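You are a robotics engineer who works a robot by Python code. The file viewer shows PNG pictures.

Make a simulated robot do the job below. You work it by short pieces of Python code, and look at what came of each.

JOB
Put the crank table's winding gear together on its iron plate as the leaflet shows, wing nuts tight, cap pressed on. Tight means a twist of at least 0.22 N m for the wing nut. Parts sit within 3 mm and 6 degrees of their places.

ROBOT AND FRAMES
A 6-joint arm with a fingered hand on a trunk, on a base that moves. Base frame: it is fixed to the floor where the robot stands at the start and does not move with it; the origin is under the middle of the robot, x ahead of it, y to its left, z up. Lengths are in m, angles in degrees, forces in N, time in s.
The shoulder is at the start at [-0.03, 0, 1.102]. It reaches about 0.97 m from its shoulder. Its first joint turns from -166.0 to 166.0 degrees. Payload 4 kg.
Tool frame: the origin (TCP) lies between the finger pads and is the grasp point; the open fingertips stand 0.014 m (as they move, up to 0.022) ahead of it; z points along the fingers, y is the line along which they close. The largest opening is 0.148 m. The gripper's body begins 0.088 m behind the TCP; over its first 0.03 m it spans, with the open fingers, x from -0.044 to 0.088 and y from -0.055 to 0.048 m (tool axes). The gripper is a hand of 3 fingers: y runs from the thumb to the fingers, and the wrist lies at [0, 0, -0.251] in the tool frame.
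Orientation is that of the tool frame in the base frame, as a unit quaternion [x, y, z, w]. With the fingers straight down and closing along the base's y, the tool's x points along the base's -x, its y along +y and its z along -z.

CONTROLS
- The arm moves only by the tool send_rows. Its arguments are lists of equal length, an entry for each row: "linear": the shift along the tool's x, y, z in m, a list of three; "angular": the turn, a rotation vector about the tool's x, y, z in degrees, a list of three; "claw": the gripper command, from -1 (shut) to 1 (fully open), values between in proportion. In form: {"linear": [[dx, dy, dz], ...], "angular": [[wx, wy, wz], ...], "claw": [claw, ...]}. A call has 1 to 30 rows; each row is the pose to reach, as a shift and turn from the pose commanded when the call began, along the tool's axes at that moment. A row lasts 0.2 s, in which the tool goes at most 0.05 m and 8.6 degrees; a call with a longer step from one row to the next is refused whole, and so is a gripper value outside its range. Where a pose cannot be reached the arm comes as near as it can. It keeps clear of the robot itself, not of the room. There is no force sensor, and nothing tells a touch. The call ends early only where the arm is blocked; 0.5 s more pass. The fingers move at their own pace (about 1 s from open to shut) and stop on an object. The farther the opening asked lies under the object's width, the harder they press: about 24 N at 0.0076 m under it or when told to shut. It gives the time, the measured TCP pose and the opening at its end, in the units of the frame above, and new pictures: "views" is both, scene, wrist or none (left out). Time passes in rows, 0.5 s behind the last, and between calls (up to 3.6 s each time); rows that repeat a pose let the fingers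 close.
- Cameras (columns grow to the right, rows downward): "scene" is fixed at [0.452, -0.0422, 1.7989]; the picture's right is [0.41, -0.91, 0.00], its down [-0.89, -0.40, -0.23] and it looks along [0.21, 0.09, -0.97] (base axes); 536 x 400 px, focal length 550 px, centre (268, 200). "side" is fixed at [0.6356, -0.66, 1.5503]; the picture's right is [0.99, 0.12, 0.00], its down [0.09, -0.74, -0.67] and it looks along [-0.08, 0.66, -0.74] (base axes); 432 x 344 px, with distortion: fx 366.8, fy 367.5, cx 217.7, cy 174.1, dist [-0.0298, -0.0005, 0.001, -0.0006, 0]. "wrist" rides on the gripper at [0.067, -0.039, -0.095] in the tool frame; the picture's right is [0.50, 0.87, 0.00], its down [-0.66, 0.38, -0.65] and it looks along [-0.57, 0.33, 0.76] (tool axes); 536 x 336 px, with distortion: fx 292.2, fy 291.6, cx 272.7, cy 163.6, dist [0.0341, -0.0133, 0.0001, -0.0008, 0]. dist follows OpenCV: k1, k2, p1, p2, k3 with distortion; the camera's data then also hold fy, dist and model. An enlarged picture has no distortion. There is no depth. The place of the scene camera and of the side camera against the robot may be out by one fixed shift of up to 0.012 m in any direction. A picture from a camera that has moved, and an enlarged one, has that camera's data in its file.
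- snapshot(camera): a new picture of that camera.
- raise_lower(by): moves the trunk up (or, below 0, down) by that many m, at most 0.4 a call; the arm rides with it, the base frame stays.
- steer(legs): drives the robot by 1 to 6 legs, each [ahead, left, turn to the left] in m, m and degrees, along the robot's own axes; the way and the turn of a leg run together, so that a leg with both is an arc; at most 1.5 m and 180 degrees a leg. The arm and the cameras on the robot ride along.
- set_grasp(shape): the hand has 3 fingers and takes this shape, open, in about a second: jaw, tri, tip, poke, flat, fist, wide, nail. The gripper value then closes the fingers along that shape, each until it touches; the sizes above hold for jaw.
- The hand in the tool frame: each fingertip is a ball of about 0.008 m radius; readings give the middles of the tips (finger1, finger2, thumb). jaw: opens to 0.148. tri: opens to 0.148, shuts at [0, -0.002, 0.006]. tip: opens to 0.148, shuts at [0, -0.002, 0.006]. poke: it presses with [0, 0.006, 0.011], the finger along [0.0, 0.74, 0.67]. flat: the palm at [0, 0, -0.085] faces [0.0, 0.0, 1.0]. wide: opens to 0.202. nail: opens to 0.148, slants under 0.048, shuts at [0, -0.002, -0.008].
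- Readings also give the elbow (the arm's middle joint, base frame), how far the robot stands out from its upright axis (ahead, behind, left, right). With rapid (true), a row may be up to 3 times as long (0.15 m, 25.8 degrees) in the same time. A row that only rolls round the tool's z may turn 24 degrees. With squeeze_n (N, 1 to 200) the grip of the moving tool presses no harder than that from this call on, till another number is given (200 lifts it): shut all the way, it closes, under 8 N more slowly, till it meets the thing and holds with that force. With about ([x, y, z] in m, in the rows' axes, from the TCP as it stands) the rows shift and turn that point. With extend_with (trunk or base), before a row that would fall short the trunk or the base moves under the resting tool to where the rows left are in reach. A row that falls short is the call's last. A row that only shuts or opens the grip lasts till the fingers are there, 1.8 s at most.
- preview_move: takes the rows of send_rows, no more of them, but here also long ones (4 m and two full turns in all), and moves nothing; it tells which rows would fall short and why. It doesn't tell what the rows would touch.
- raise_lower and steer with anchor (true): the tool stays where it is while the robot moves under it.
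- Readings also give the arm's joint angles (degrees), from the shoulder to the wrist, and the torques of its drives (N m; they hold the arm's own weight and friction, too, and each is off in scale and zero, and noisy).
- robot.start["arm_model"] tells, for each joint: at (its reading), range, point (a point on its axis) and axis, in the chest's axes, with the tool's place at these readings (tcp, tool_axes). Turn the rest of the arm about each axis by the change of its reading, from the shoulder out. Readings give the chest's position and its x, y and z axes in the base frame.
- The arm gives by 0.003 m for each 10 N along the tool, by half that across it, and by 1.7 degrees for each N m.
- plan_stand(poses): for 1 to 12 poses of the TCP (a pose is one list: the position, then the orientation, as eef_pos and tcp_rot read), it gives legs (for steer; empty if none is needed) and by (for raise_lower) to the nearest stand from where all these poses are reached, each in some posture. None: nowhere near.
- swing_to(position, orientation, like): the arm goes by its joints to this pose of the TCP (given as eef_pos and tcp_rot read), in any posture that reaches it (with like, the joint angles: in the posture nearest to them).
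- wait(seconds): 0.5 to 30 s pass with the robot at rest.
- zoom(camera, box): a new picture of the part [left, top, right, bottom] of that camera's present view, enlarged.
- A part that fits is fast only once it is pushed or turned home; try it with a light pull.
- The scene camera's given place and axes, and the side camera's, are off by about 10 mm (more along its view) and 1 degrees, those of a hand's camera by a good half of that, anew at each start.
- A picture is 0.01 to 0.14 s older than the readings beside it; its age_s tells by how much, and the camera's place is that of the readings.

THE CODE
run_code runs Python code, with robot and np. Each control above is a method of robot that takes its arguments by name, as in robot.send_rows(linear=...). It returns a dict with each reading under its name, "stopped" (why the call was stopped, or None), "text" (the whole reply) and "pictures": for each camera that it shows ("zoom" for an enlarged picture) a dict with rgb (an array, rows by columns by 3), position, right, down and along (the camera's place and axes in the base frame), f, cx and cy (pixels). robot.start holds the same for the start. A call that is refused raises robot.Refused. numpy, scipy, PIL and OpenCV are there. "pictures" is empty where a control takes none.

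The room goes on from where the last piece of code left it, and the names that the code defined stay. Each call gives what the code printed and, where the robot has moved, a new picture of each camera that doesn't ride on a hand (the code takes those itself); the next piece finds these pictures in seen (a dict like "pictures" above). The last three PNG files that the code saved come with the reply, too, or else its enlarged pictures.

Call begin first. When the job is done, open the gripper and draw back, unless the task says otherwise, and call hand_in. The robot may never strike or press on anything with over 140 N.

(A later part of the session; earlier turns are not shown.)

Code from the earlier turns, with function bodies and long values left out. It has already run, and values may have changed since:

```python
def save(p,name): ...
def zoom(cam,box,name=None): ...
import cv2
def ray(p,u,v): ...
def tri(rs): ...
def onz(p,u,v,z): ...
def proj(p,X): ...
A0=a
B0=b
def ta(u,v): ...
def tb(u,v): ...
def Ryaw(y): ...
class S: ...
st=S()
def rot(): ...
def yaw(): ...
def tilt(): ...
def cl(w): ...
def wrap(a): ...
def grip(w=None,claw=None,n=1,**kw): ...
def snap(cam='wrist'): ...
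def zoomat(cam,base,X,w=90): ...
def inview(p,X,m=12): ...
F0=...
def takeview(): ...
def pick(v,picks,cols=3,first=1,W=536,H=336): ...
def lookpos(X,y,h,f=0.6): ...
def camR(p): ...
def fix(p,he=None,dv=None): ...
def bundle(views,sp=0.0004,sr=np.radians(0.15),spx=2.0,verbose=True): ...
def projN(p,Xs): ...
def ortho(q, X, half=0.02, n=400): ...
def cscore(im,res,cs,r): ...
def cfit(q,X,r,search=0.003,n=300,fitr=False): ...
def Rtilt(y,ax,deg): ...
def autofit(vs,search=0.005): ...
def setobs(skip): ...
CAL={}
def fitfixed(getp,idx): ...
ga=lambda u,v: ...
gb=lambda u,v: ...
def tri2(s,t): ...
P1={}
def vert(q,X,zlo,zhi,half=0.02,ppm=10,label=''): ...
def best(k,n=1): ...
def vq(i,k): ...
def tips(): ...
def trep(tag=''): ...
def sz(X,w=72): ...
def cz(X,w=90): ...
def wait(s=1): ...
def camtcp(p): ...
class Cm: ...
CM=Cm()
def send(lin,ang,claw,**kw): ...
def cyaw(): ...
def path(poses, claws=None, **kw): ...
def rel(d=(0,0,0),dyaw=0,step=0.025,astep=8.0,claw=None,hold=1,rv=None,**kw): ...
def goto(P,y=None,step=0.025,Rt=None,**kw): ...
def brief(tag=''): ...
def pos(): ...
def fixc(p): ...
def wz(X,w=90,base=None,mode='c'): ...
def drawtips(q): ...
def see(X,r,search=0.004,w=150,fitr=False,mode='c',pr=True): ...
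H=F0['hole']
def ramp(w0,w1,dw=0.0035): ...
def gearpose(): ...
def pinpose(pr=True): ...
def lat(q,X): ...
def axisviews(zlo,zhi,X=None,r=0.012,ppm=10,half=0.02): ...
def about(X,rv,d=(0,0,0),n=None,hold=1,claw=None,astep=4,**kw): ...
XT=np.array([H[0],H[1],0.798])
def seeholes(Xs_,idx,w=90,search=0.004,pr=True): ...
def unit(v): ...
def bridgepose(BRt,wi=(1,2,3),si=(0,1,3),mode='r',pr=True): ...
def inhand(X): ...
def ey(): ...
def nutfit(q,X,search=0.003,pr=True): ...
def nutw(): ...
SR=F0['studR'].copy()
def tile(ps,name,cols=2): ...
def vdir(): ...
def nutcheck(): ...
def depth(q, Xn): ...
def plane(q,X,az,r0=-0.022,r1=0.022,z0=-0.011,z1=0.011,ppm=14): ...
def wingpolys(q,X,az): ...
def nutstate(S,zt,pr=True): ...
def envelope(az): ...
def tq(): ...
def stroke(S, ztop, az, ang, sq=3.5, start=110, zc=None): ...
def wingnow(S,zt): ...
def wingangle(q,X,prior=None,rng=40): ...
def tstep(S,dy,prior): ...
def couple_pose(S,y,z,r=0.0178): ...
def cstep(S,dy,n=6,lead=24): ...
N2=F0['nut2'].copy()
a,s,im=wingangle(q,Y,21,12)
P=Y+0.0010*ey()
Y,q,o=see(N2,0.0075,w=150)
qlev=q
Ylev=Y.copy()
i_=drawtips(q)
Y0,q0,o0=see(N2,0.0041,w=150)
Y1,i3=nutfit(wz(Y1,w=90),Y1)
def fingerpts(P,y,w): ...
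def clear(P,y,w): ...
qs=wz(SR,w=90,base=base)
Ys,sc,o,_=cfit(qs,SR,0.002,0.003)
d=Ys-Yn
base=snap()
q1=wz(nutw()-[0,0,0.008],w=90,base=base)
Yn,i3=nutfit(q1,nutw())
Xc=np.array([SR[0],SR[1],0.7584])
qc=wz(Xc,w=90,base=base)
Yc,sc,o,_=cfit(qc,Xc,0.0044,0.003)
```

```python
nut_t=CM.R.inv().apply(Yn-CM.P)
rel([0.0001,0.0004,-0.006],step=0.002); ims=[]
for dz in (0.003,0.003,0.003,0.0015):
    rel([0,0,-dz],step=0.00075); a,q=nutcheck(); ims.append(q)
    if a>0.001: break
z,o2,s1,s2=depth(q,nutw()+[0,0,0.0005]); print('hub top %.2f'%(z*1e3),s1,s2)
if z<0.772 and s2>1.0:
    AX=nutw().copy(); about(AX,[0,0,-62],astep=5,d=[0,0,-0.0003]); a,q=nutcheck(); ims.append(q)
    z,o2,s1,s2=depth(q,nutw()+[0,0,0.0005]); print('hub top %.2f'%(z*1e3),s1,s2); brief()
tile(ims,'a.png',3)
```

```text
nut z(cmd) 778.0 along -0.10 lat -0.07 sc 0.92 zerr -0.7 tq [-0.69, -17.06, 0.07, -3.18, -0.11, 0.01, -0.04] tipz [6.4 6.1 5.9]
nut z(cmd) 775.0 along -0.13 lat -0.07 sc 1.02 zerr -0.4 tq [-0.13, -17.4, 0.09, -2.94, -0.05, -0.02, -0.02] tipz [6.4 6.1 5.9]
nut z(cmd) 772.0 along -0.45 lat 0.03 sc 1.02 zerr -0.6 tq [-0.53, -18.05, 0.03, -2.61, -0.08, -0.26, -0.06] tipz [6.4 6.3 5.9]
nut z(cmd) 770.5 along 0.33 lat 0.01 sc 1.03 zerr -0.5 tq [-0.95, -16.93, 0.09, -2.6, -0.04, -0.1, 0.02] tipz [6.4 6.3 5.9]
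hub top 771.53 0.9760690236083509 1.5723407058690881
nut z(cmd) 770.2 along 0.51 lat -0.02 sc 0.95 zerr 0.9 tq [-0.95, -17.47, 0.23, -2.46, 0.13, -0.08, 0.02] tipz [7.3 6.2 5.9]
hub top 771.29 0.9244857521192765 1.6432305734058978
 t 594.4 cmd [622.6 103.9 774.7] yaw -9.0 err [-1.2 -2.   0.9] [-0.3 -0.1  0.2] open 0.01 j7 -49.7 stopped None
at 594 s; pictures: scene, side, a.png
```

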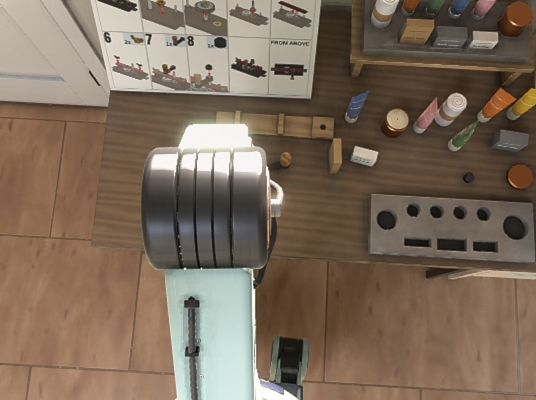

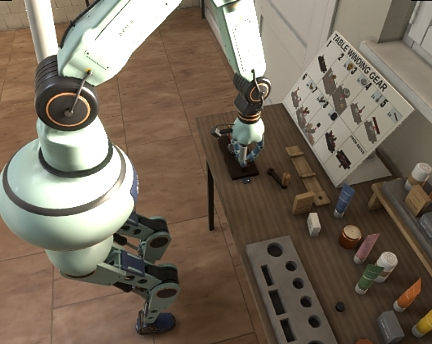

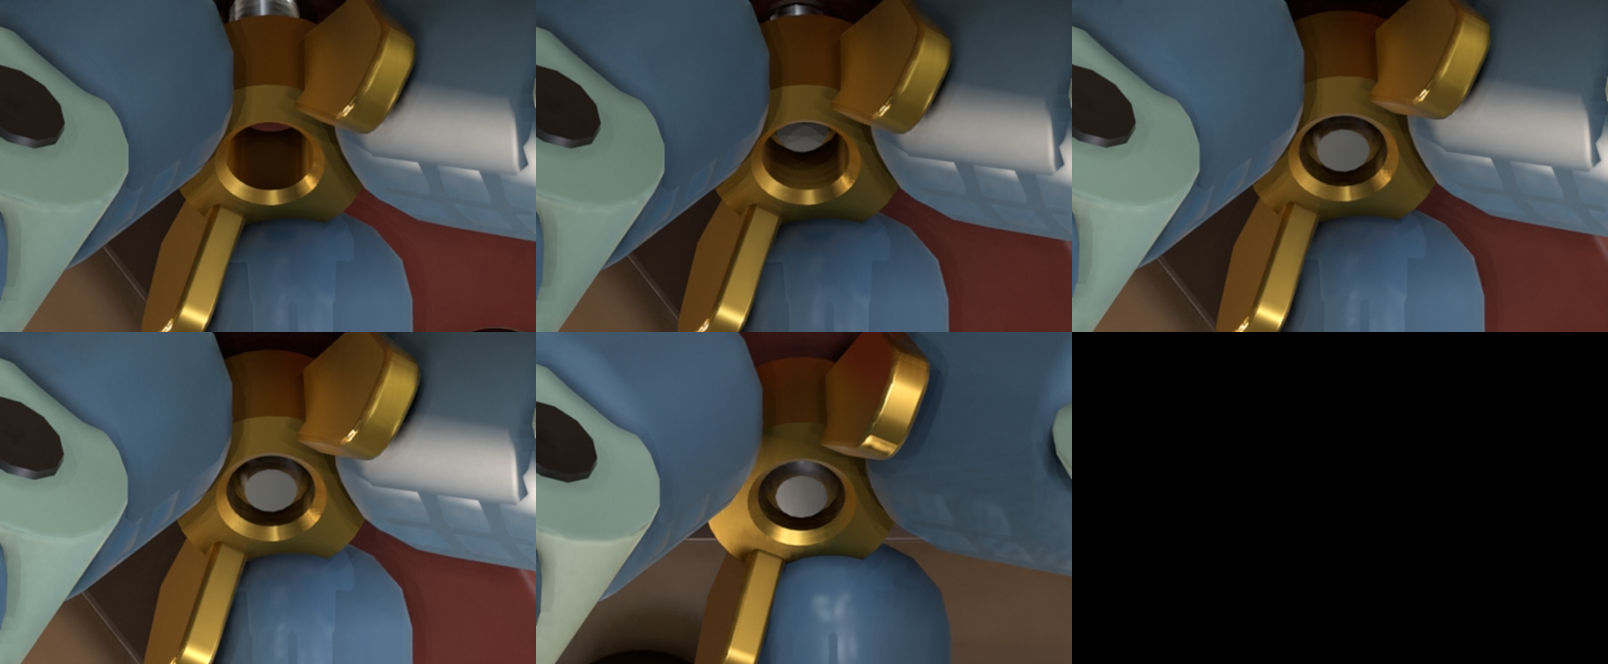

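```python
SRc=np.array([0.6222,0.1013,0.77])
def nutstate(S,zt,prior=None,pr=True,rng=35):
    X=np.array([S[0],S[1],zt]);base=snap();q=wz(X,w=130,base=base);Y,sc,o,_=cfit(q,X,0.0075,0.003)
    az,s,im=wingangle(q,Y,prior,rng);q2=wz(Y,w=90,base=base);Ys,s2,o2,_=cfit(q2,Y,0.002,0.0035);Y2,s1,_,_=cfit(q2,Y,0.0075,0.001)
    v=Y2[:2]-q2['position'][:2];D=np.linalg.norm(v);h=q2['position'][2]-Y2[2];a=(Ys-Y2)[:2]@v/D;z=0.7704-h*a/(D+a)
    if pr: print('nut',(Y*1e3).round(1),'sc %.2f'%sc,'wings %.1f (%.0f)'%(az,s),'hub top %.2f'%(z*1e3),round(s2,2))
    return Y,az,z,im
ramp(0.010,0.044); wait(0.5)
goto([SRc[0],SRc[1],0.777],52)
Y,azR,zR,im=nutstate(SRc,0.7713,prior=-7); ims=[im]
def short_stroke(azR,zR,yend=-11.0,pic=False):
    y=52+((azR-52+30)%60-30)
    if not (35<y<57): raise Exception('phase %.1f'%y)
    zc=max(zR+0.0055,0.7742); goto([SRc[0],SRc[1],zc],y,hold=0)
    ramp(0.044,0.018,dw=0.0045)
    rel(dyaw=yend-y,astep=8); T=tq(); t=tips(); im=wz([SRc[0],SRc[1],zR],w=150) if pic else None
    print('  stroke from %.1f tq %.2f'%(y,T),'r',(np.linalg.norm(t[:,:2],axis=1)*1e3).round(1),'az',np.degrees(np.arctan2(t[:,1],t[:,0])).round(0))
    ramp(0.018,0.044,dw=0.0045)
    rel(dyaw=52-yend,astep=10)
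    return azR+(yend-y)+3,T,im
for k in range(2):
    p,T,im=short_stroke(azR,zR,pic=True); ims.append(im)
    Y,azR,zR,im=nutstate(SRc,zR-0.00017,prior=p); ims.append(im)
tile(ims,'a.png',3)
```

```text
nut [622.5 102.  771.3] sc 0.89 wings -5.5 (93) hub top 771.11 1.47
  stroke from 54.5 tq -0.07 r [19.3 17.5 16.4] az [ 33. 149. -88.]
nut [623.  101.5 770.9] sc 0.97 wings -67.0 (13) hub top 770.94 1.42
  stroke from 53.0 tq -0.01 r [13.5 13.1 16. ] az [ 32. 153. -89.]
nut [621.9 101.9 770.8] sc 0.88 wings -127.0 (61) hub top 770.78 1.35
at 621 s; pictures: scene, side, a.png
```

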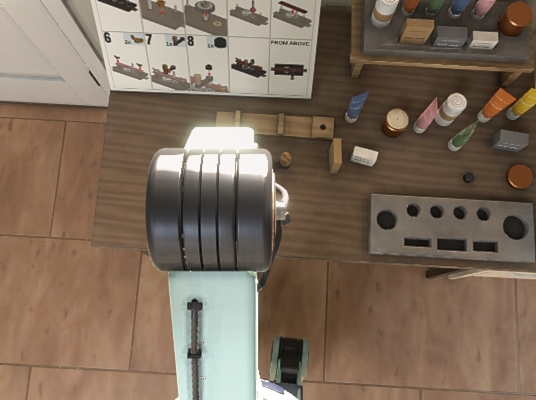

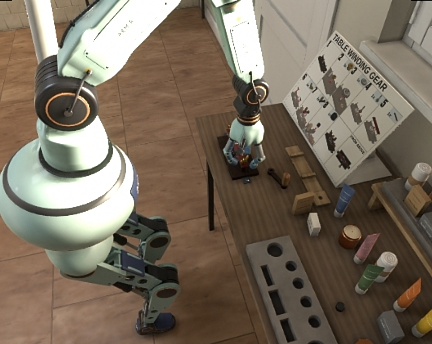

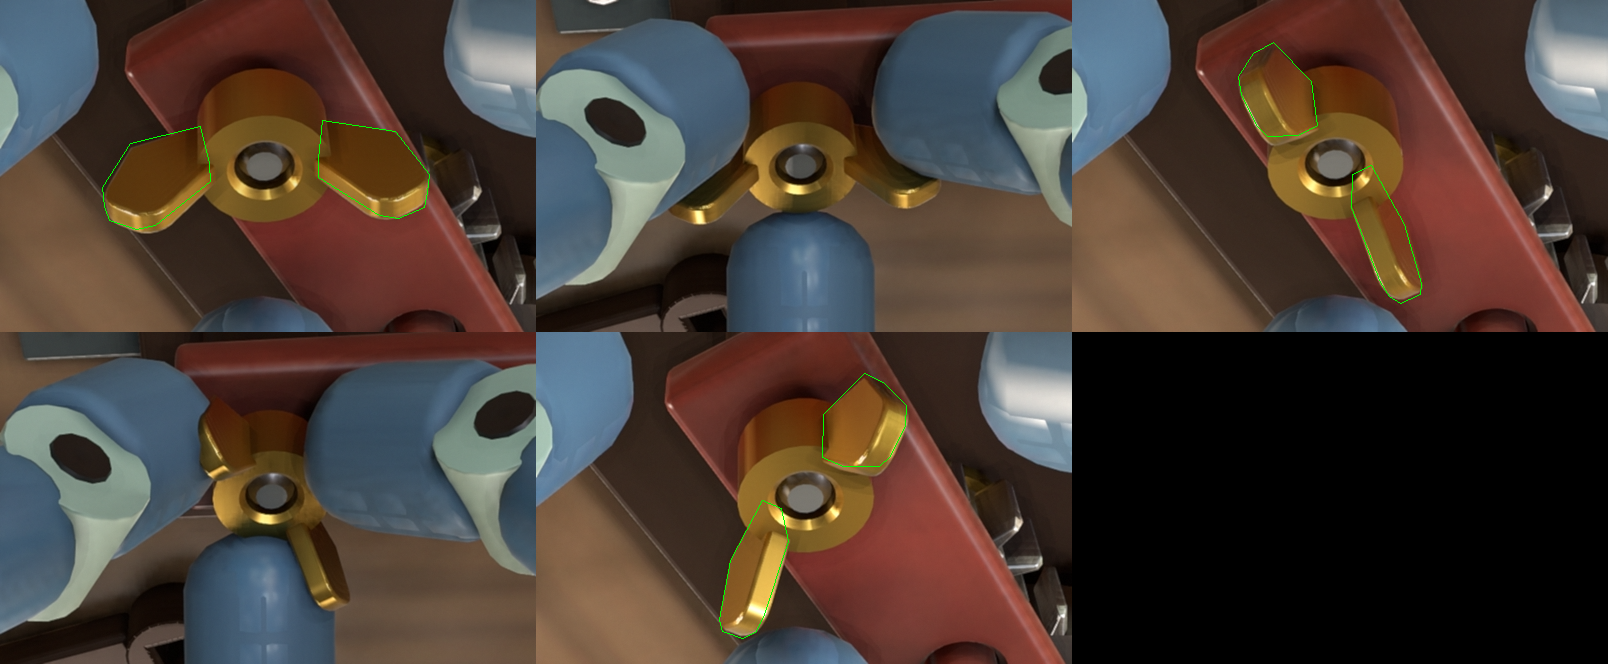

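```python
def run_strokes(n):
    global azR,zR
    ims=[]
    for k in range(n):
        p,T,_=short_stroke(azR,zR)
        Y,azR,zR,im=nutstate(SRc,zR-0.00017,prior=p); ims.append(cv2.resize(im,None,fx=0.6,fy=0.6,interpolation=cv2.INTER_AREA))
        if abs(azR-p)>8 or T>0.13 or np.linalg.norm((Y-SRc)[:2])>0.002: print('halt'); break
    tile(ims,'a.png',5)
run_strokes(10)
```

```text
stroke from 53.0 tq -0.07 r [17.9 17.  16.7] az [ 31. 151. -90.]
nut [622.9 102.  770.6] sc 0.91 wings -188.5 (95) hub top 770.58 1.29
  stroke from 51.5 tq 0.00 r [17.3 17.6 17.1] az [ 30. 146. -92.]
nut [622.1 102.2 770.4] sc 0.92 wings -249.0 (12) hub top 770.41 1.24
  stroke from 51.0 tq 0.04 r [16.7 18.  17.7] az [ 29. 150. -89.]
nut [622.3 101.8 770.2] sc 0.90 wings -308.0 (59) hub top 770.23 1.23
  stroke from 52.0 tq -0.06 r [16.3 17.2 16.7] az [ 30. 144. -89.]
nut [622.2 101.7 770.1] sc 0.87 wings -364.5 (94) hub top 770.05 1.22
  stroke from 55.5 tq 0.01 r [15.8 14.5 17.9] az [ 24. 151. -90.]
nut [622.9 102.  769.9] sc 0.88 wings -420.5 (12) hub top 769.88 1.22
Traceback (most recent call last):
  File "code94", line 10, in <module>
    run_strokes(10)
    ~~~~~~~~~~~^^^^
  File "code94", line 6, in run_strokes
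    p,T,_=short_stroke(azR,zR)
          ~~~~~~~~~~~~^^^^^^^^
  File "code93", line 14, in short_stroke
    if not (35<y<57): raise Exception('phase %.1f'%y)
                      ^^^^^^^^^^^^^^^^^^^^^^^^^^^^^^^
Exception: phase 59.5
at 670 s; pictures: scene, side, 1390_zoom.png, 1397_zoom.png, 1398_zoom.png
```

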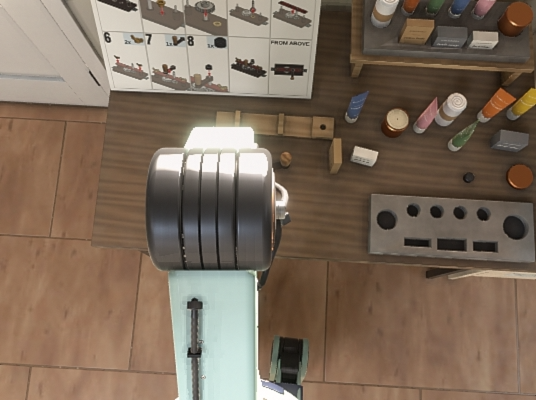

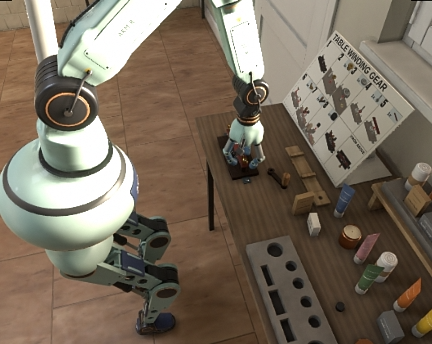

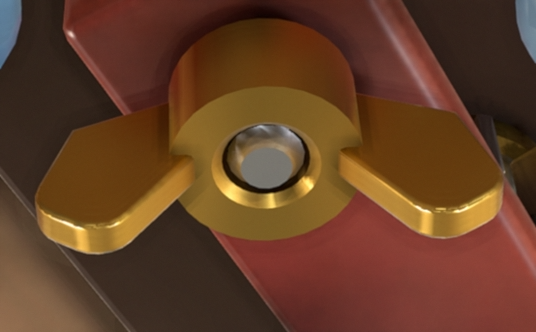

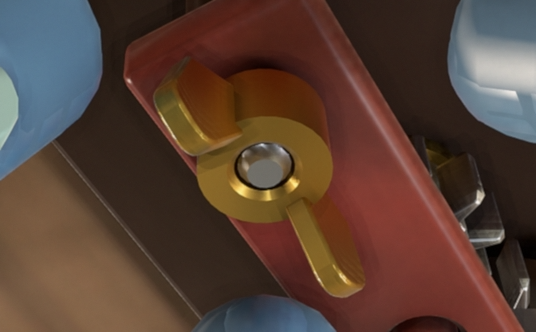

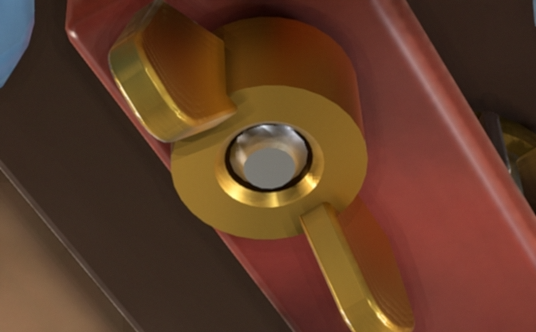

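```python
def short_stroke(azR,zR,yend=-12.0,pic=False):
    y0=52+((azR-52+30)%60-30)
    if not (35<y0<67): raise Exception('phase %.1f'%y0)
    y=min(y0,54)
    zc=max(zR+0.0055,0.7742); goto([SRc[0],SRc[1],zc],y,hold=0)
    ramp(0.044,0.018,dw=0.0045)
    rel(dyaw=yend-y,astep=8); T=tq(); t=tips(); im=wz([SRc[0],SRc[1],zR],w=150) if pic else None
    print('  stroke from %.1f tq %.2f'%(y0,T),'r',(np.linalg.norm(t[:,:2],axis=1)*1e3).round(1),'az',np.degrees(np.arctan2(t[:,1],t[:,0])).round(0))
    ramp(0.018,0.044,dw=0.0045)
    rel(dyaw=52-yend,astep=10)
    return azR+(yend-y0)+5,T,im
SRc=np.array([0.6224,0.1017,0.77])
run_strokes(9)
```

```text
stroke from 59.5 tq -0.16 r [15.1 15.8 19.1] az [ 31. 149. -90.]
nut [623.1 101.8 769.7] sc 0.86 wings -485.5 (57) hub top 769.71 1.15
  stroke from 54.5 tq -0.02 r [16.6 17.1 16.9] az [ 30. 151. -90.]
nut [622.3 102.  769.5] sc 0.82 wings -548.0 (99) hub top 769.55 1.1
  stroke from 52.0 tq 0.01 r [14.4 13.8 16.4] az [ 22. 149. -91.]
nut [622.6 101.8 769.4] sc 0.92 wings -603.5 (11) hub top 769.47 1.01
  stroke from 56.5 tq 0.05 r [13.5 13.2 18.1] az [ 29. 152. -90.]
nut [622.8 102.  769.3] sc 0.90 wings -667.0 (58) hub top 769.29 0.89
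  stroke from 53.0 tq -0.03 r [17.3 16.6 16.9] az [ 31. 153. -91.]
nut [622.3 102.2 769.1] sc 0.78 wings -729.0 (96) hub top 769.05 0.88
  stroke from 51.0 tq -0.07 r [17.  17.4 16.9] az [ 28. 153. -91.]
nut [622.3 102.2 768.9] sc 0.89 wings -788.5 (11) hub top 768.94 0.93
  stroke from 51.5 tq -0.02 r [13.5 13.1 17.3] az [ 31. 154. -91.]
nut [622.3 102.1 768.8] sc 0.86 wings -848.0 (61) hub top 768.76 0.85
  stroke from 52.0 tq 0.00 r [17.2 16.8 17. ] az [ 28. 151. -89.]
nut [622.3 102.2 768.6] sc 0.87 wings -912.5 (93) hub top 768.56 0.88
  stroke from 47.5 tq -0.01 r [19.2 17.2 17.7] az [ 34. 149. -90.]
nut [622.6 101.7 768.4] sc 0.92 wings -969.5 (9) hub top 768.43 0.93
at 757 s; pictures: scene, side, a.png
```

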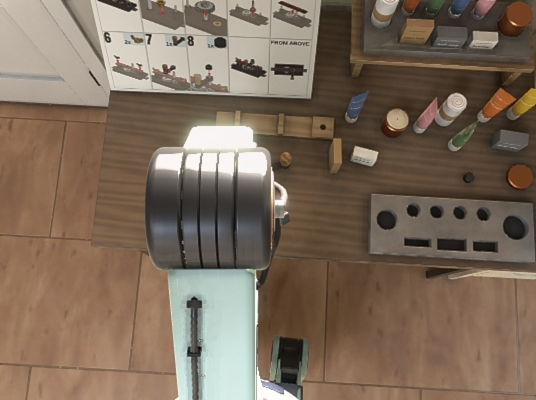

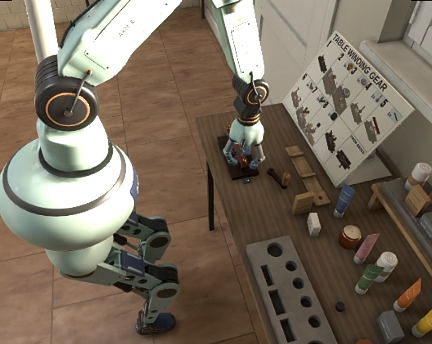

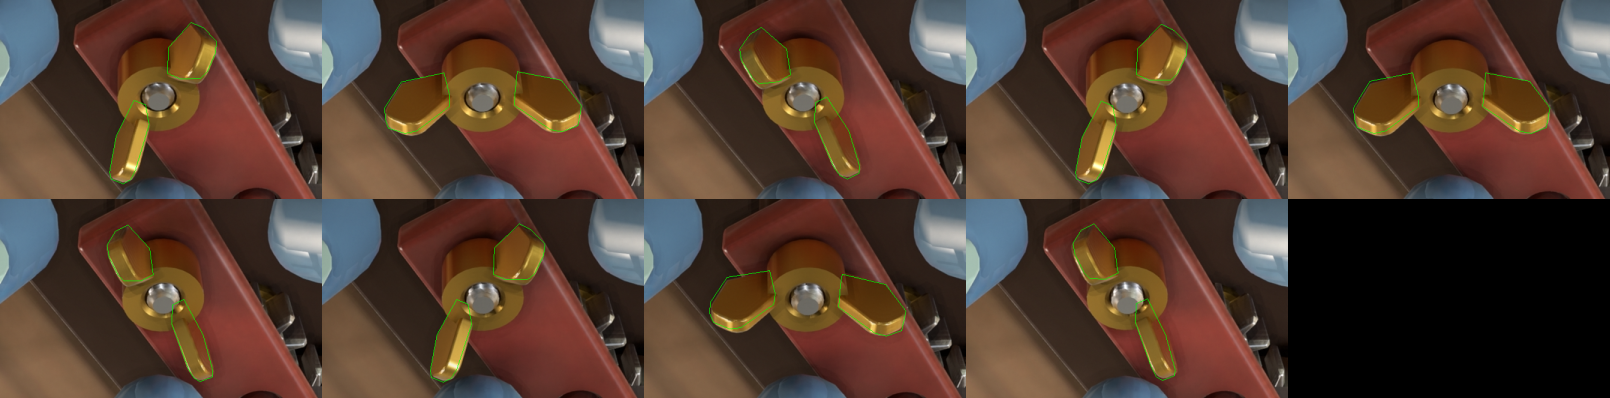

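```python
run_strokes(7); brief()
```

```text
stroke from 50.5 tq 0.06 r [14.9 14.7 16.9] az [ 31. 151. -90.]
nut [622.3 102.3 768.3] sc 0.84 wings -1029.5 (62) hub top 768.23 0.85
  stroke from 50.5 tq -0.04 r [17.6 17.4 17.1] az [ 31. 150. -88.]
nut [622.6 101.7 768.1] sc 0.86 wings -1089.0 (92) hub top 768.07 0.87
  stroke from 51.0 tq 0.03 r [18.1 17.7 16.7] az [ 32. 152. -90.]
nut [622.5 102.1 767.9] sc 0.86 wings -1150.5 (7) hub top 767.90 0.91
  stroke from 49.5 tq -0.05 r [14.9 14.7 16.8] az [ 28. 151. -89.]
nut [622.9 101.8 767.7] sc 0.84 wings -1208.5 (61) hub top 767.70 0.84
  stroke from 51.5 tq -0.04 r [13.3 14.2 16.9] az [ 34. 138. -90.]
nut [622.4 102.5 767.5] sc 0.76 wings -1258.5 (88) hub top 767.46 0.76
halt
 t 808.1 cmd [622.4 101.7 774.2] yaw 52.0 err [-0.5 -0.6 -1.4] [-0.1  0.2  0.2] open 0.0441 j7 -115.7 stopped None
at 808 s; pictures: scene, side, a.png
```

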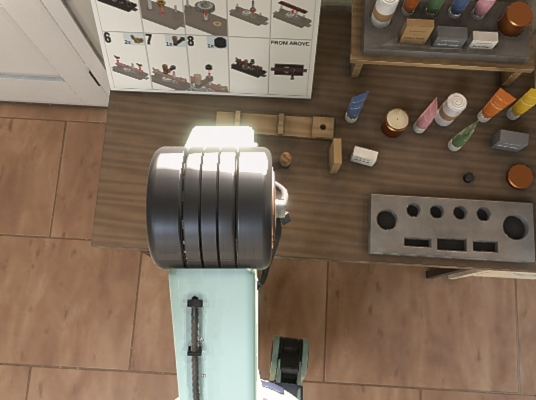

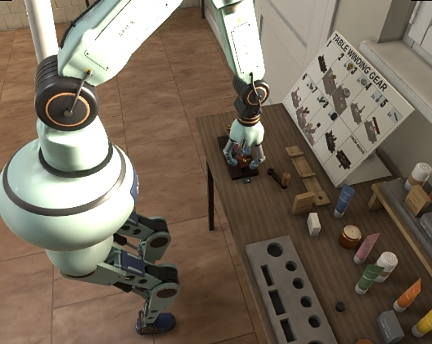

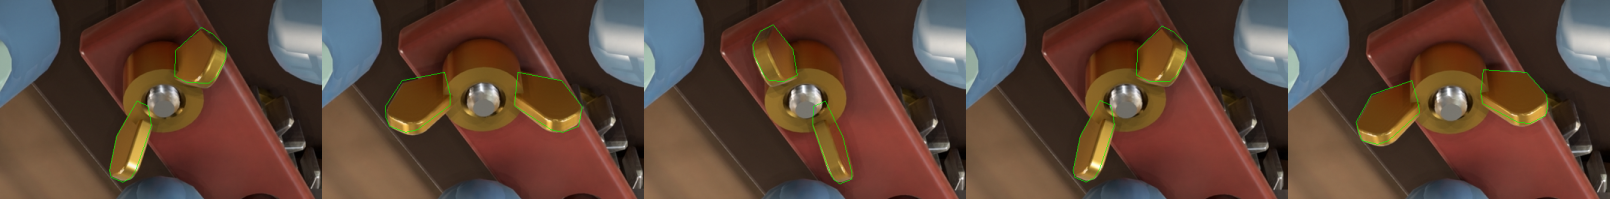

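```python
run_strokes(1); run_strokes(1); brief(); print(azR)
```

```text
stroke from 61.5 tq -0.04 r [17.6 17.4 16.9] az [ 31. 148. -90.]
nut [622.3 102.1 767.3] sc 0.83 wings -1331.5 (7) hub top 767.36 0.83
  stroke from 48.5 tq 0.01 r [13.3 14.2 17.5] az [ 32. 153. -88.]
nut [622.2 102.6 767.2] sc 0.84 wings -1389.0 (62) hub top 767.25 0.8
 t 828.4 cmd [622.4 101.7 774.2] yaw 52.0 err [-0.7 -1.3 -1.1] [-0.2 -0.2 -0. ] open 0.0434 j7 -114.8 stopped None
-1389.0
at 828 s; pictures: scene, side, a.png
```

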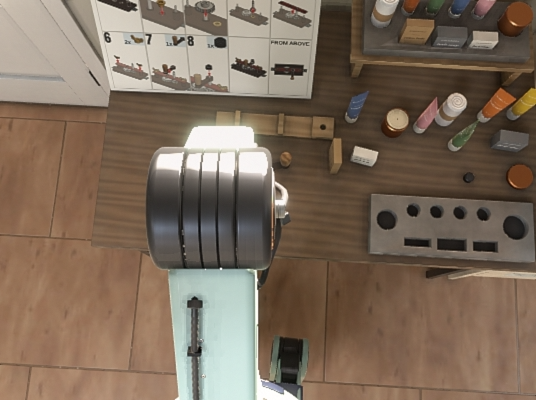

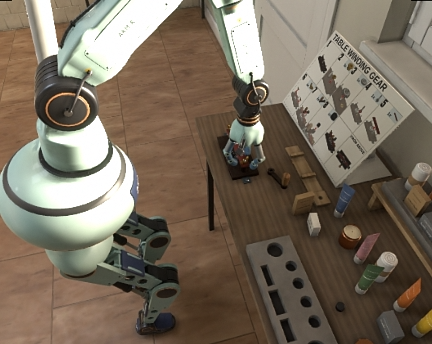

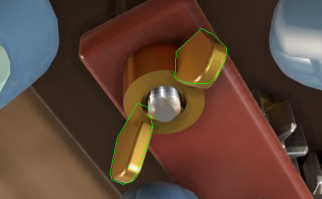

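```python
def couple_stroke(S,wing,ye0,ye1,k=0,Tmax=0.36,step=10,lead=24):
    # ye: yaw of the pushing pair's line; the hand's own yaw is ye+120k
    assert min(clear(couple_pose(S,y,z),y,0.02) for y in np.linspace(ye0,ye1,15) for z in (0.774,0.785,0.8))>2.8
    rel([0,0,0.823-CM.P[2]],step=0.008)
    if abs(st.claw-cl(0.02))>1e-6: ramp(0.044,0.020); wait(1)
    goto(couple_pose(S,ye0,0.823),ye0+120*k,astep=10); goto(couple_pose(S,ye0,0.792),step=0.008)
    goto(couple_pose(S,ye0,0.774),step=0.004); trep(); ims=[wz([S[0],S[1],0.767],w=170)]
    ye=ye0; out=[]
    while ye>ye1+0.1:
        d=-min(step if ye-wing<lead+8 else ye-wing-lead-4,ye-ye1); about(S,[0,0,d],astep=3); ye+=d
        T=[tq()]+[wait(0.5)['joint torques'][6] for i in range(5)]; T=np.mean(T); out.append((ye,T)); t=tips()
        print('ye %.1f tq %.3f'%(ye,T),'yawerr %.2f'%(rot()*CM.R.inv()).as_rotvec(degrees=True)[2],'r',(np.linalg.norm(t[:,:2],axis=1)*1e3).round(1),'az',np.degrees(np.arctan2(t[:,1],t[:,0])).round(0))
        if T>Tmax: break
    ims.append(wz([S[0],S[1],0.767],w=170)); ims.append(sz(S))
    about(S,[0,0,18],astep=3); rel([0,0,0.823-CM.P[2]],step=0.006)
    return ye,out,ims
SRc=np.array([0.6222,0.1015,0.77])
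ye,out,ims=couple_stroke(SRc,51-180,-79,-135)
Y,azR,zR,im=nutstate(SRc,0.7671,prior=ye-24,rng=15)
tile(ims+[im],'a.png',2)
```

```text
Traceback (most recent call last):
  File "code98", line 19, in <module>
    ye,out,ims=couple_stroke(SRc,51-180,-79,-135)
               ~~~~~~~~~~~~~^^^^^^^^^^^^^^^^^^^^^
  File "code98", line 4, in couple_stroke
    assert min(clear(couple_pose(S,y,z),y,0.02) for y in np.linspace(ye0,ye1,15) for z in (0.774,0.785,0.8))>2.8
           ^^^^^^^^^^^^^^^^^^^^^^^^^^^^^^^^^^^^^^^^^^^^^^^^^^^^^^^^^^^^^^^^^^^^^^^^^^^^^^^^^^^^^^^^^^^^^^^^^^^^^
AssertionError
at 828 s; pictures: none, as the robot has not moved
```

```python
def cc(y): return min(clear(couple_pose(SRc,y,z),y,0.02) for z in (0.774,0.785,0.8))
ok=[y for y in range(-180,181) if cc(y)>3.0]
print([(y) for y in ok if y-1 not in ok or y+1 not in ok])
e=min(y for y in ok if -140<y<-100)
ye,out,ims=couple_stroke(SRc,51-180,-79,e)
Y,azR,zR,im=nutstate(SRc,0.7671,prior=ye-24,rng=15)
tile(ims+[im],'a.png',2)
```

```text
[-134, -69, -32, 77, 114, 179]
 open 0.02 r [17.6 17.3 17.9] az [ 29. 151. -91.] z [6.2 5.7 5.9]
ye -101.0 tq -0.033 yawerr -0.03 r [18.3 18.  17.9] az [ 28. 148. -91.]
ye -111.0 tq 0.015 yawerr 0.06 r [17.9 18.7 17.9] az [ 31. 151. -91.]
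ye -121.0 tq -0.002 yawerr -0.08 r [17.9 18.5 17.9] az [ 31. 153. -91.]
ye -131.0 tq -0.012 yawerr 0.03 r [18.  18.5 17.9] az [ 32. 153. -91.]
ye -134.0 tq 0.035 yawerr 0.16 r [18.  18.5 17.9] az [ 32. 149. -91.]
nut [623.  100.6 767.1] sc 1.09 wings -163.5 (-9) hub top 767.04 0.97
at 864 s; pictures: scene, side, a.png
```

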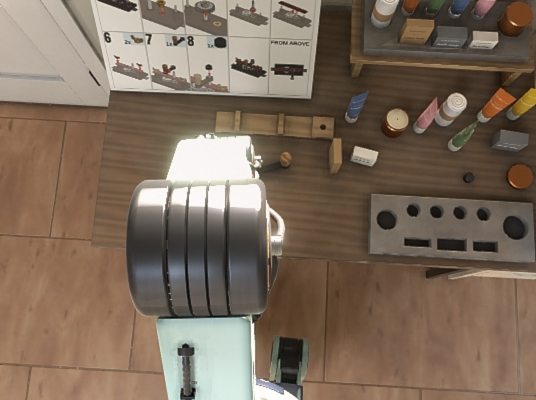

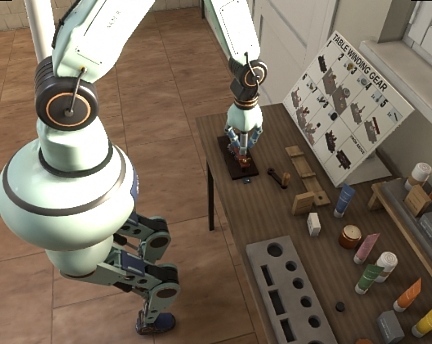

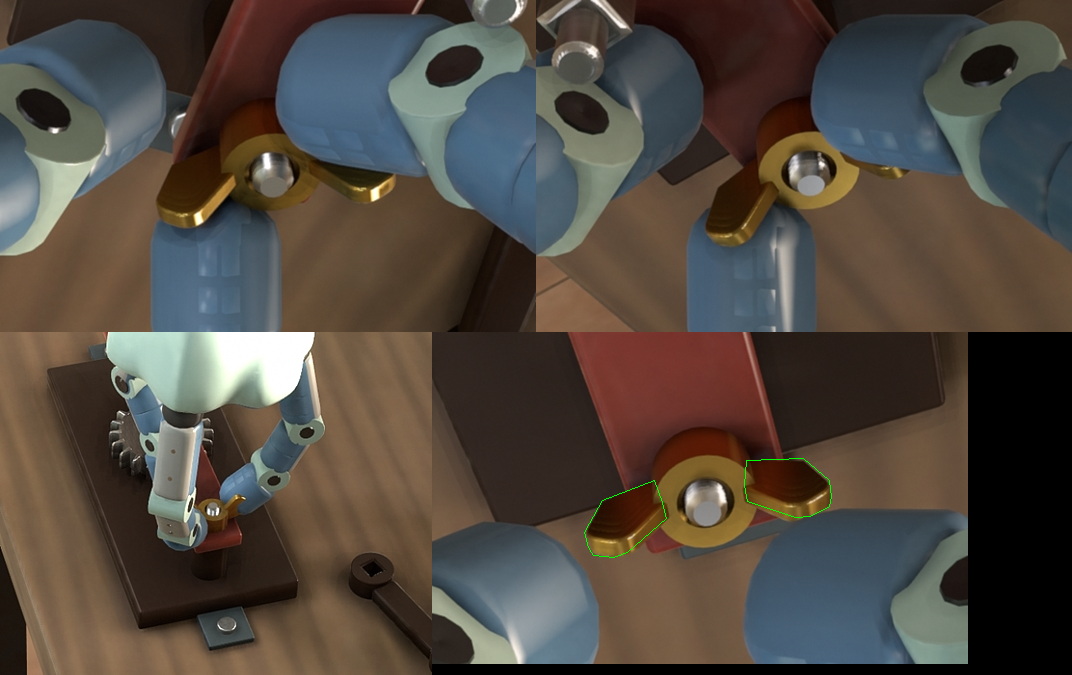

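```python
ye,out,ims=couple_stroke(SRc,16.5,66,-31)
Y,azR,zR,im=nutstate(SRc,0.7670,prior=ye-22,rng=15)
tile(ims+[im],'a.png',2)
```

```text
open 0.0198 r [18.7 17.6 17.9] az [ 30. 148. -91.] z [5.8 5.9 5.9]
ye 44.5 tq 0.018 yawerr 0.06 r [18.2 18.9 17.9] az [ 29. 152. -91.]
ye 34.5 tq 0.053 yawerr 0.05 r [18.1 18.9 17.9] az [ 28. 152. -91.]
ye 24.5 tq 0.092 yawerr 0.32 r [18.6 18.6 17.9] az [ 30. 152. -91.]
ye 14.5 tq 0.097 yawerr 0.32 r [18.2 18.3 17.9] az [ 30. 151. -91.]
ye 4.5 tq 0.123 yawerr 0.20 r [17.6 17.4 17.9] az [ 30. 146. -91.]
ye -5.5 tq 0.163 yawerr 0.46 r [17.6 17.6 17.9] az [ 30. 154. -91.]
ye -15.5 tq 0.182 yawerr 0.55 r [17.6 17.6 17.9] az [ 30. 154. -91.]
ye -25.5 tq 0.193 yawerr 0.54 r [18.2 17.9 17.9] az [ 31. 152. -91.]
ye -31.0 tq 0.240 yawerr 0.15 r [18.2 17.9 17.9] az [ 31. 152. -91.]
nut [623.1 102.6 767. ] sc 0.96 wings -56.0 (54) hub top 767.05 0.78
at 911 s; pictures: scene, side, a.png
```

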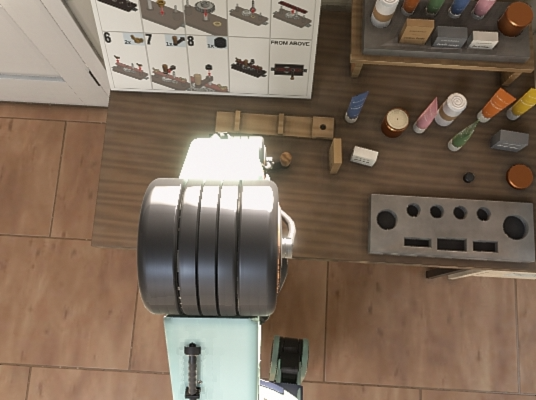

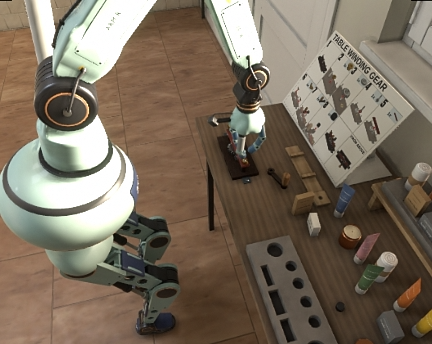

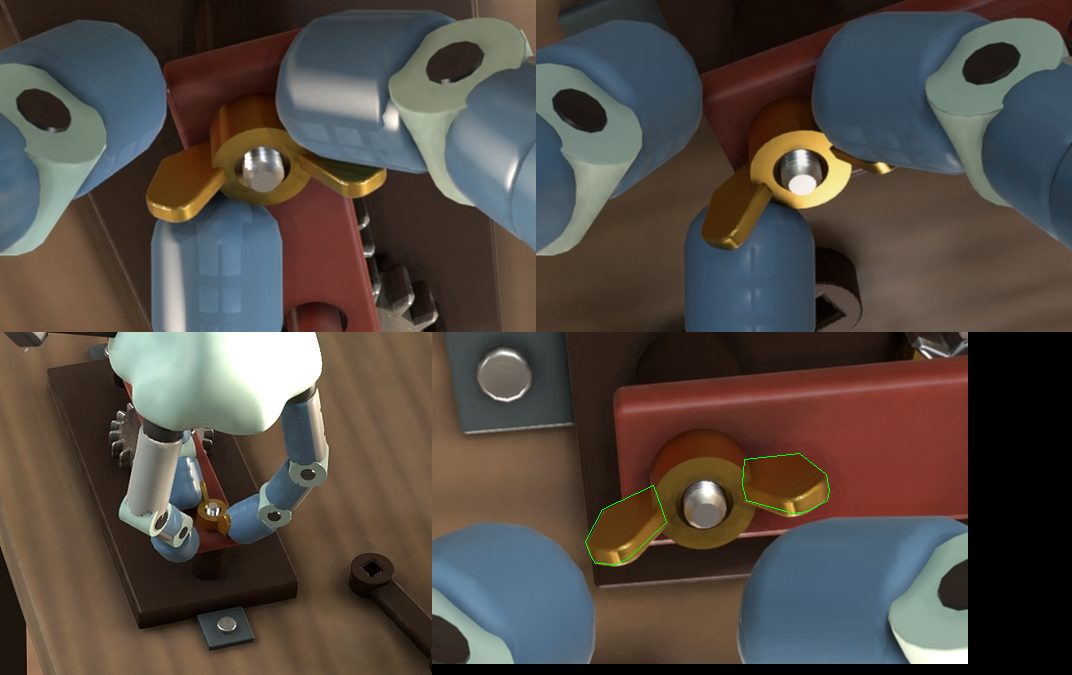

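```python
ye,out,ims=couple_stroke(SRc,124,173,114,k=-1,step=8)
Y,azR,zR,im=nutstate(SRc,0.7670,prior=ye-22,rng=15)
print('zero',np.mean([wait(0.5)['joint torques'][6] for i in range(8)]))
tile(ims+[im],'a.png',2)
```

```text
Traceback (most recent call last):
  File "code26", line 48, in goto
    return rel(P-CM.P,rv=(T*CM.R.inv()).as_rotvec(degrees=True),step=step,**kw)
  File "code26", line 35, in rel
    return path(ps,[c]*len(ps),**kw)
  File "code26", line 23, in path
    r=send([Ri.apply(P-CM.P) for P,R in ch],angs,claws[k:k+30],**kw)
  File "code26", line 6, in send
    r=robot.send_rows(linear=lin,angular=ang,claw=[float(c) for c in claw],**kw); st.r=r; st.claw=claw[-1]
Refused: row 1 steps farther than a row can; nothing moved
at 911 s; pictures: scene, side
```

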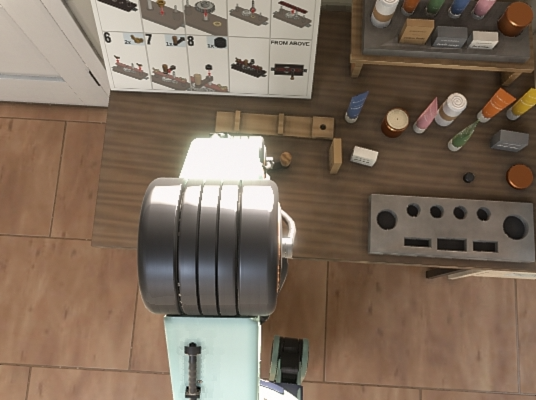

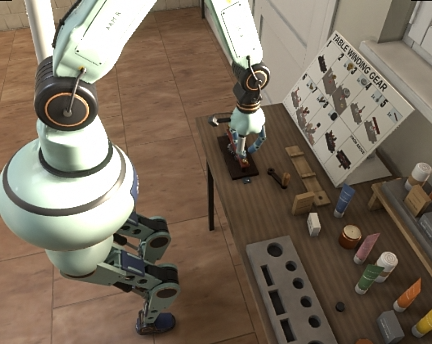

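```python
goto(couple_pose(SRc,173,0.823),53,astep=8); brief()
ye,out,ims=couple_stroke(SRc,124,173,114,k=-1,step=8)
Y,azR,zR,im=nutstate(SRc,0.7670,prior=ye-22,rng=15)
print('zero',np.mean([wait(0.5)['joint torques'][6] for i in range(8)]))
tile(ims+[im],'a.png',2)
```

```text
t 913.4 cmd [623.3 110.3 823. ] yaw 53.0 err [-0.4 -0.7 -0.3] [-0.2 -0.2 -0. ] open 0.0205 j7 -114.8 stopped None
 open 0.0205 r [17.  16.7 17.9] az [ 34. 149. -91.] z [4.9 6.7 5.9]
ye 152.0 tq 0.082 yawerr 0.16 r [18.1 16.7 17.9] az [ 27. 149. -91.]
ye 144.0 tq 0.240 yawerr 0.49 r [18.6 16.7 17.9] az [ 28. 149. -87.]
ye 136.0 tq 0.267 yawerr 0.44 r [18.6 16.7 17.9] az [ 28. 149. -87.]
ye 128.0 tq 0.310 yawerr 0.49 r [18.6 16.7 17.4] az [ 28. 149. -90.]
ye 120.0 tq 0.333 yawerr 0.80 r [18.6 16.7 17.8] az [ 28. 149. -90.]
ye 114.0 tq 0.342 yawerr 0.38 r [18.6 16.7 17.8] az [ 28. 149. -90.]
nut [622.7 102.2 767. ] sc 0.95 wings 89.5 (1) hub top 767.20 0.81
zero -0.02875
at 948 s; pictures: scene, side, a.png
```

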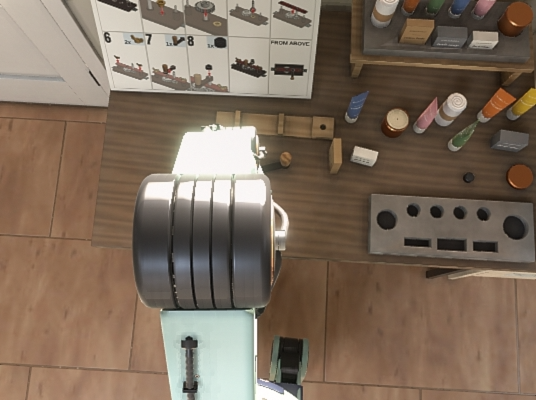

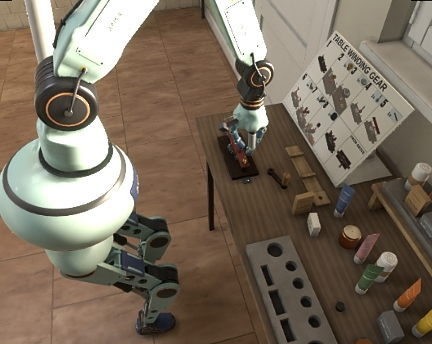

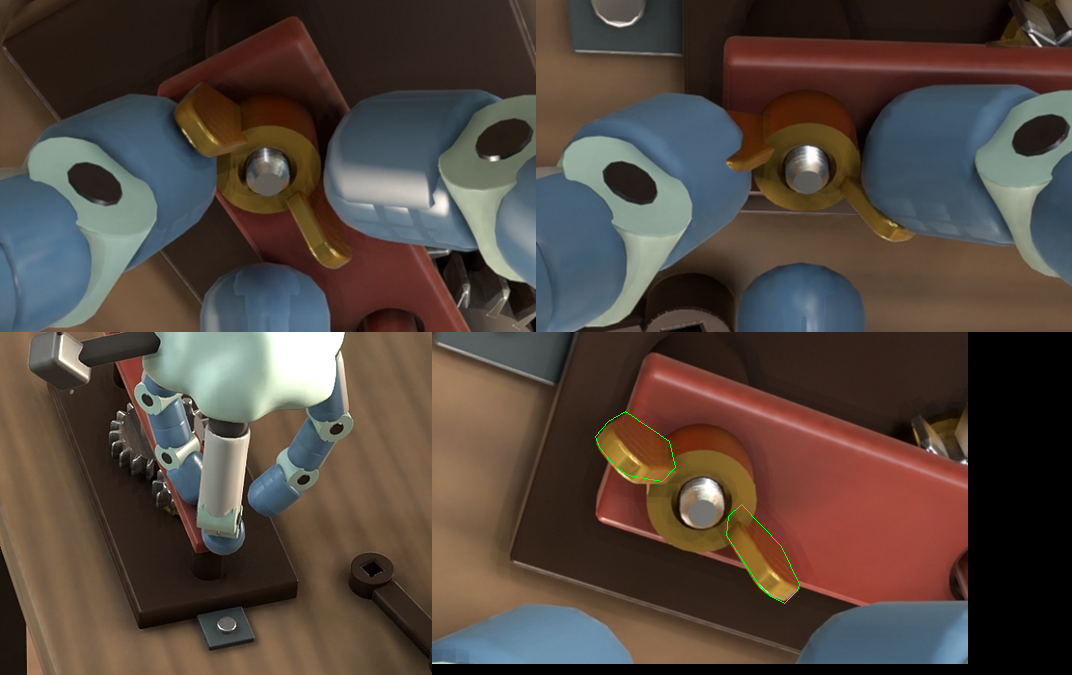

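```python
rel([0,0,0.012]); ramp(0.02,0.05,dw=0.005)
goto([H[0],H[1],0.835],-68.5); wait(0.5); brief()
Yp,q,o=see(XT,0.0016,w=90,search=0.003)
sq1=ortho(q,Yp-[0,0,0.0075],0.008,480); v1=vert(q,Yp,0.765,0.805,0.012,ppm=12)
CH=F0['crankhole'].copy(); KN=P1['knob'].copy()
goto([0.70,0.10,0.835],-21.9); goto([CH[0],CH[1],0.79],-21.9,step=0.015); brief()
b=snap(); Yc,q,o=see(CH,0.01055,w=90); qa=wz((CH+KN)/2*[1,1,0]+[0,0,0.735],w=200,base=b)
tile([sq1,v1,ortho(q,Yc,0.012,480),b,qa,ortho(qa,(CH+KN)/2*[1,1,0]+[0,0,0.7195],0.05,500)],'a.png',3)
tile([plane(fix(A0[8],CAL['scene']),CH,-51.9,-0.02,0.085,-0.02,0.055,ppm=7),plane(fix(B0[2],CAL['side']),CH,-51.9,-0.02,0.085,-0.02,0.055,ppm=7),plane(vq(0,'crankhole'),CH,-51.9,-0.02,0.085,-0.02,0.055,ppm=7),plane(qa,Yc,-51.9,-0.02,0.085,-0.02,0.055,ppm=7)],'b.png',2)
```

```text
t 953.9 cmd [604.1 145.2 835. ] yaw -68.5 err [-0.8 -1.7 -0.9] [-0.2 -0.1 -0.2] open 0.0491 j7 14.2 stopped None
seen [604.5 145.8 798. ] score 0.76 r 1.60 rel [  0.4   0.6 -37. ]
 t 957.0 cmd [704.4 112.2 790. ] yaw -21.9 err [-1.7 -1.8 -0.2] [-0.  -0.1 -0.1] open 0.0494 j7 -45.6 stopped None
seen [705.1 113.3 722.5] score 0.91 r 10.55 rel [  0.7   1.2 -67.5]
at 957 s; pictures: scene, side, a.png, b.png
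```

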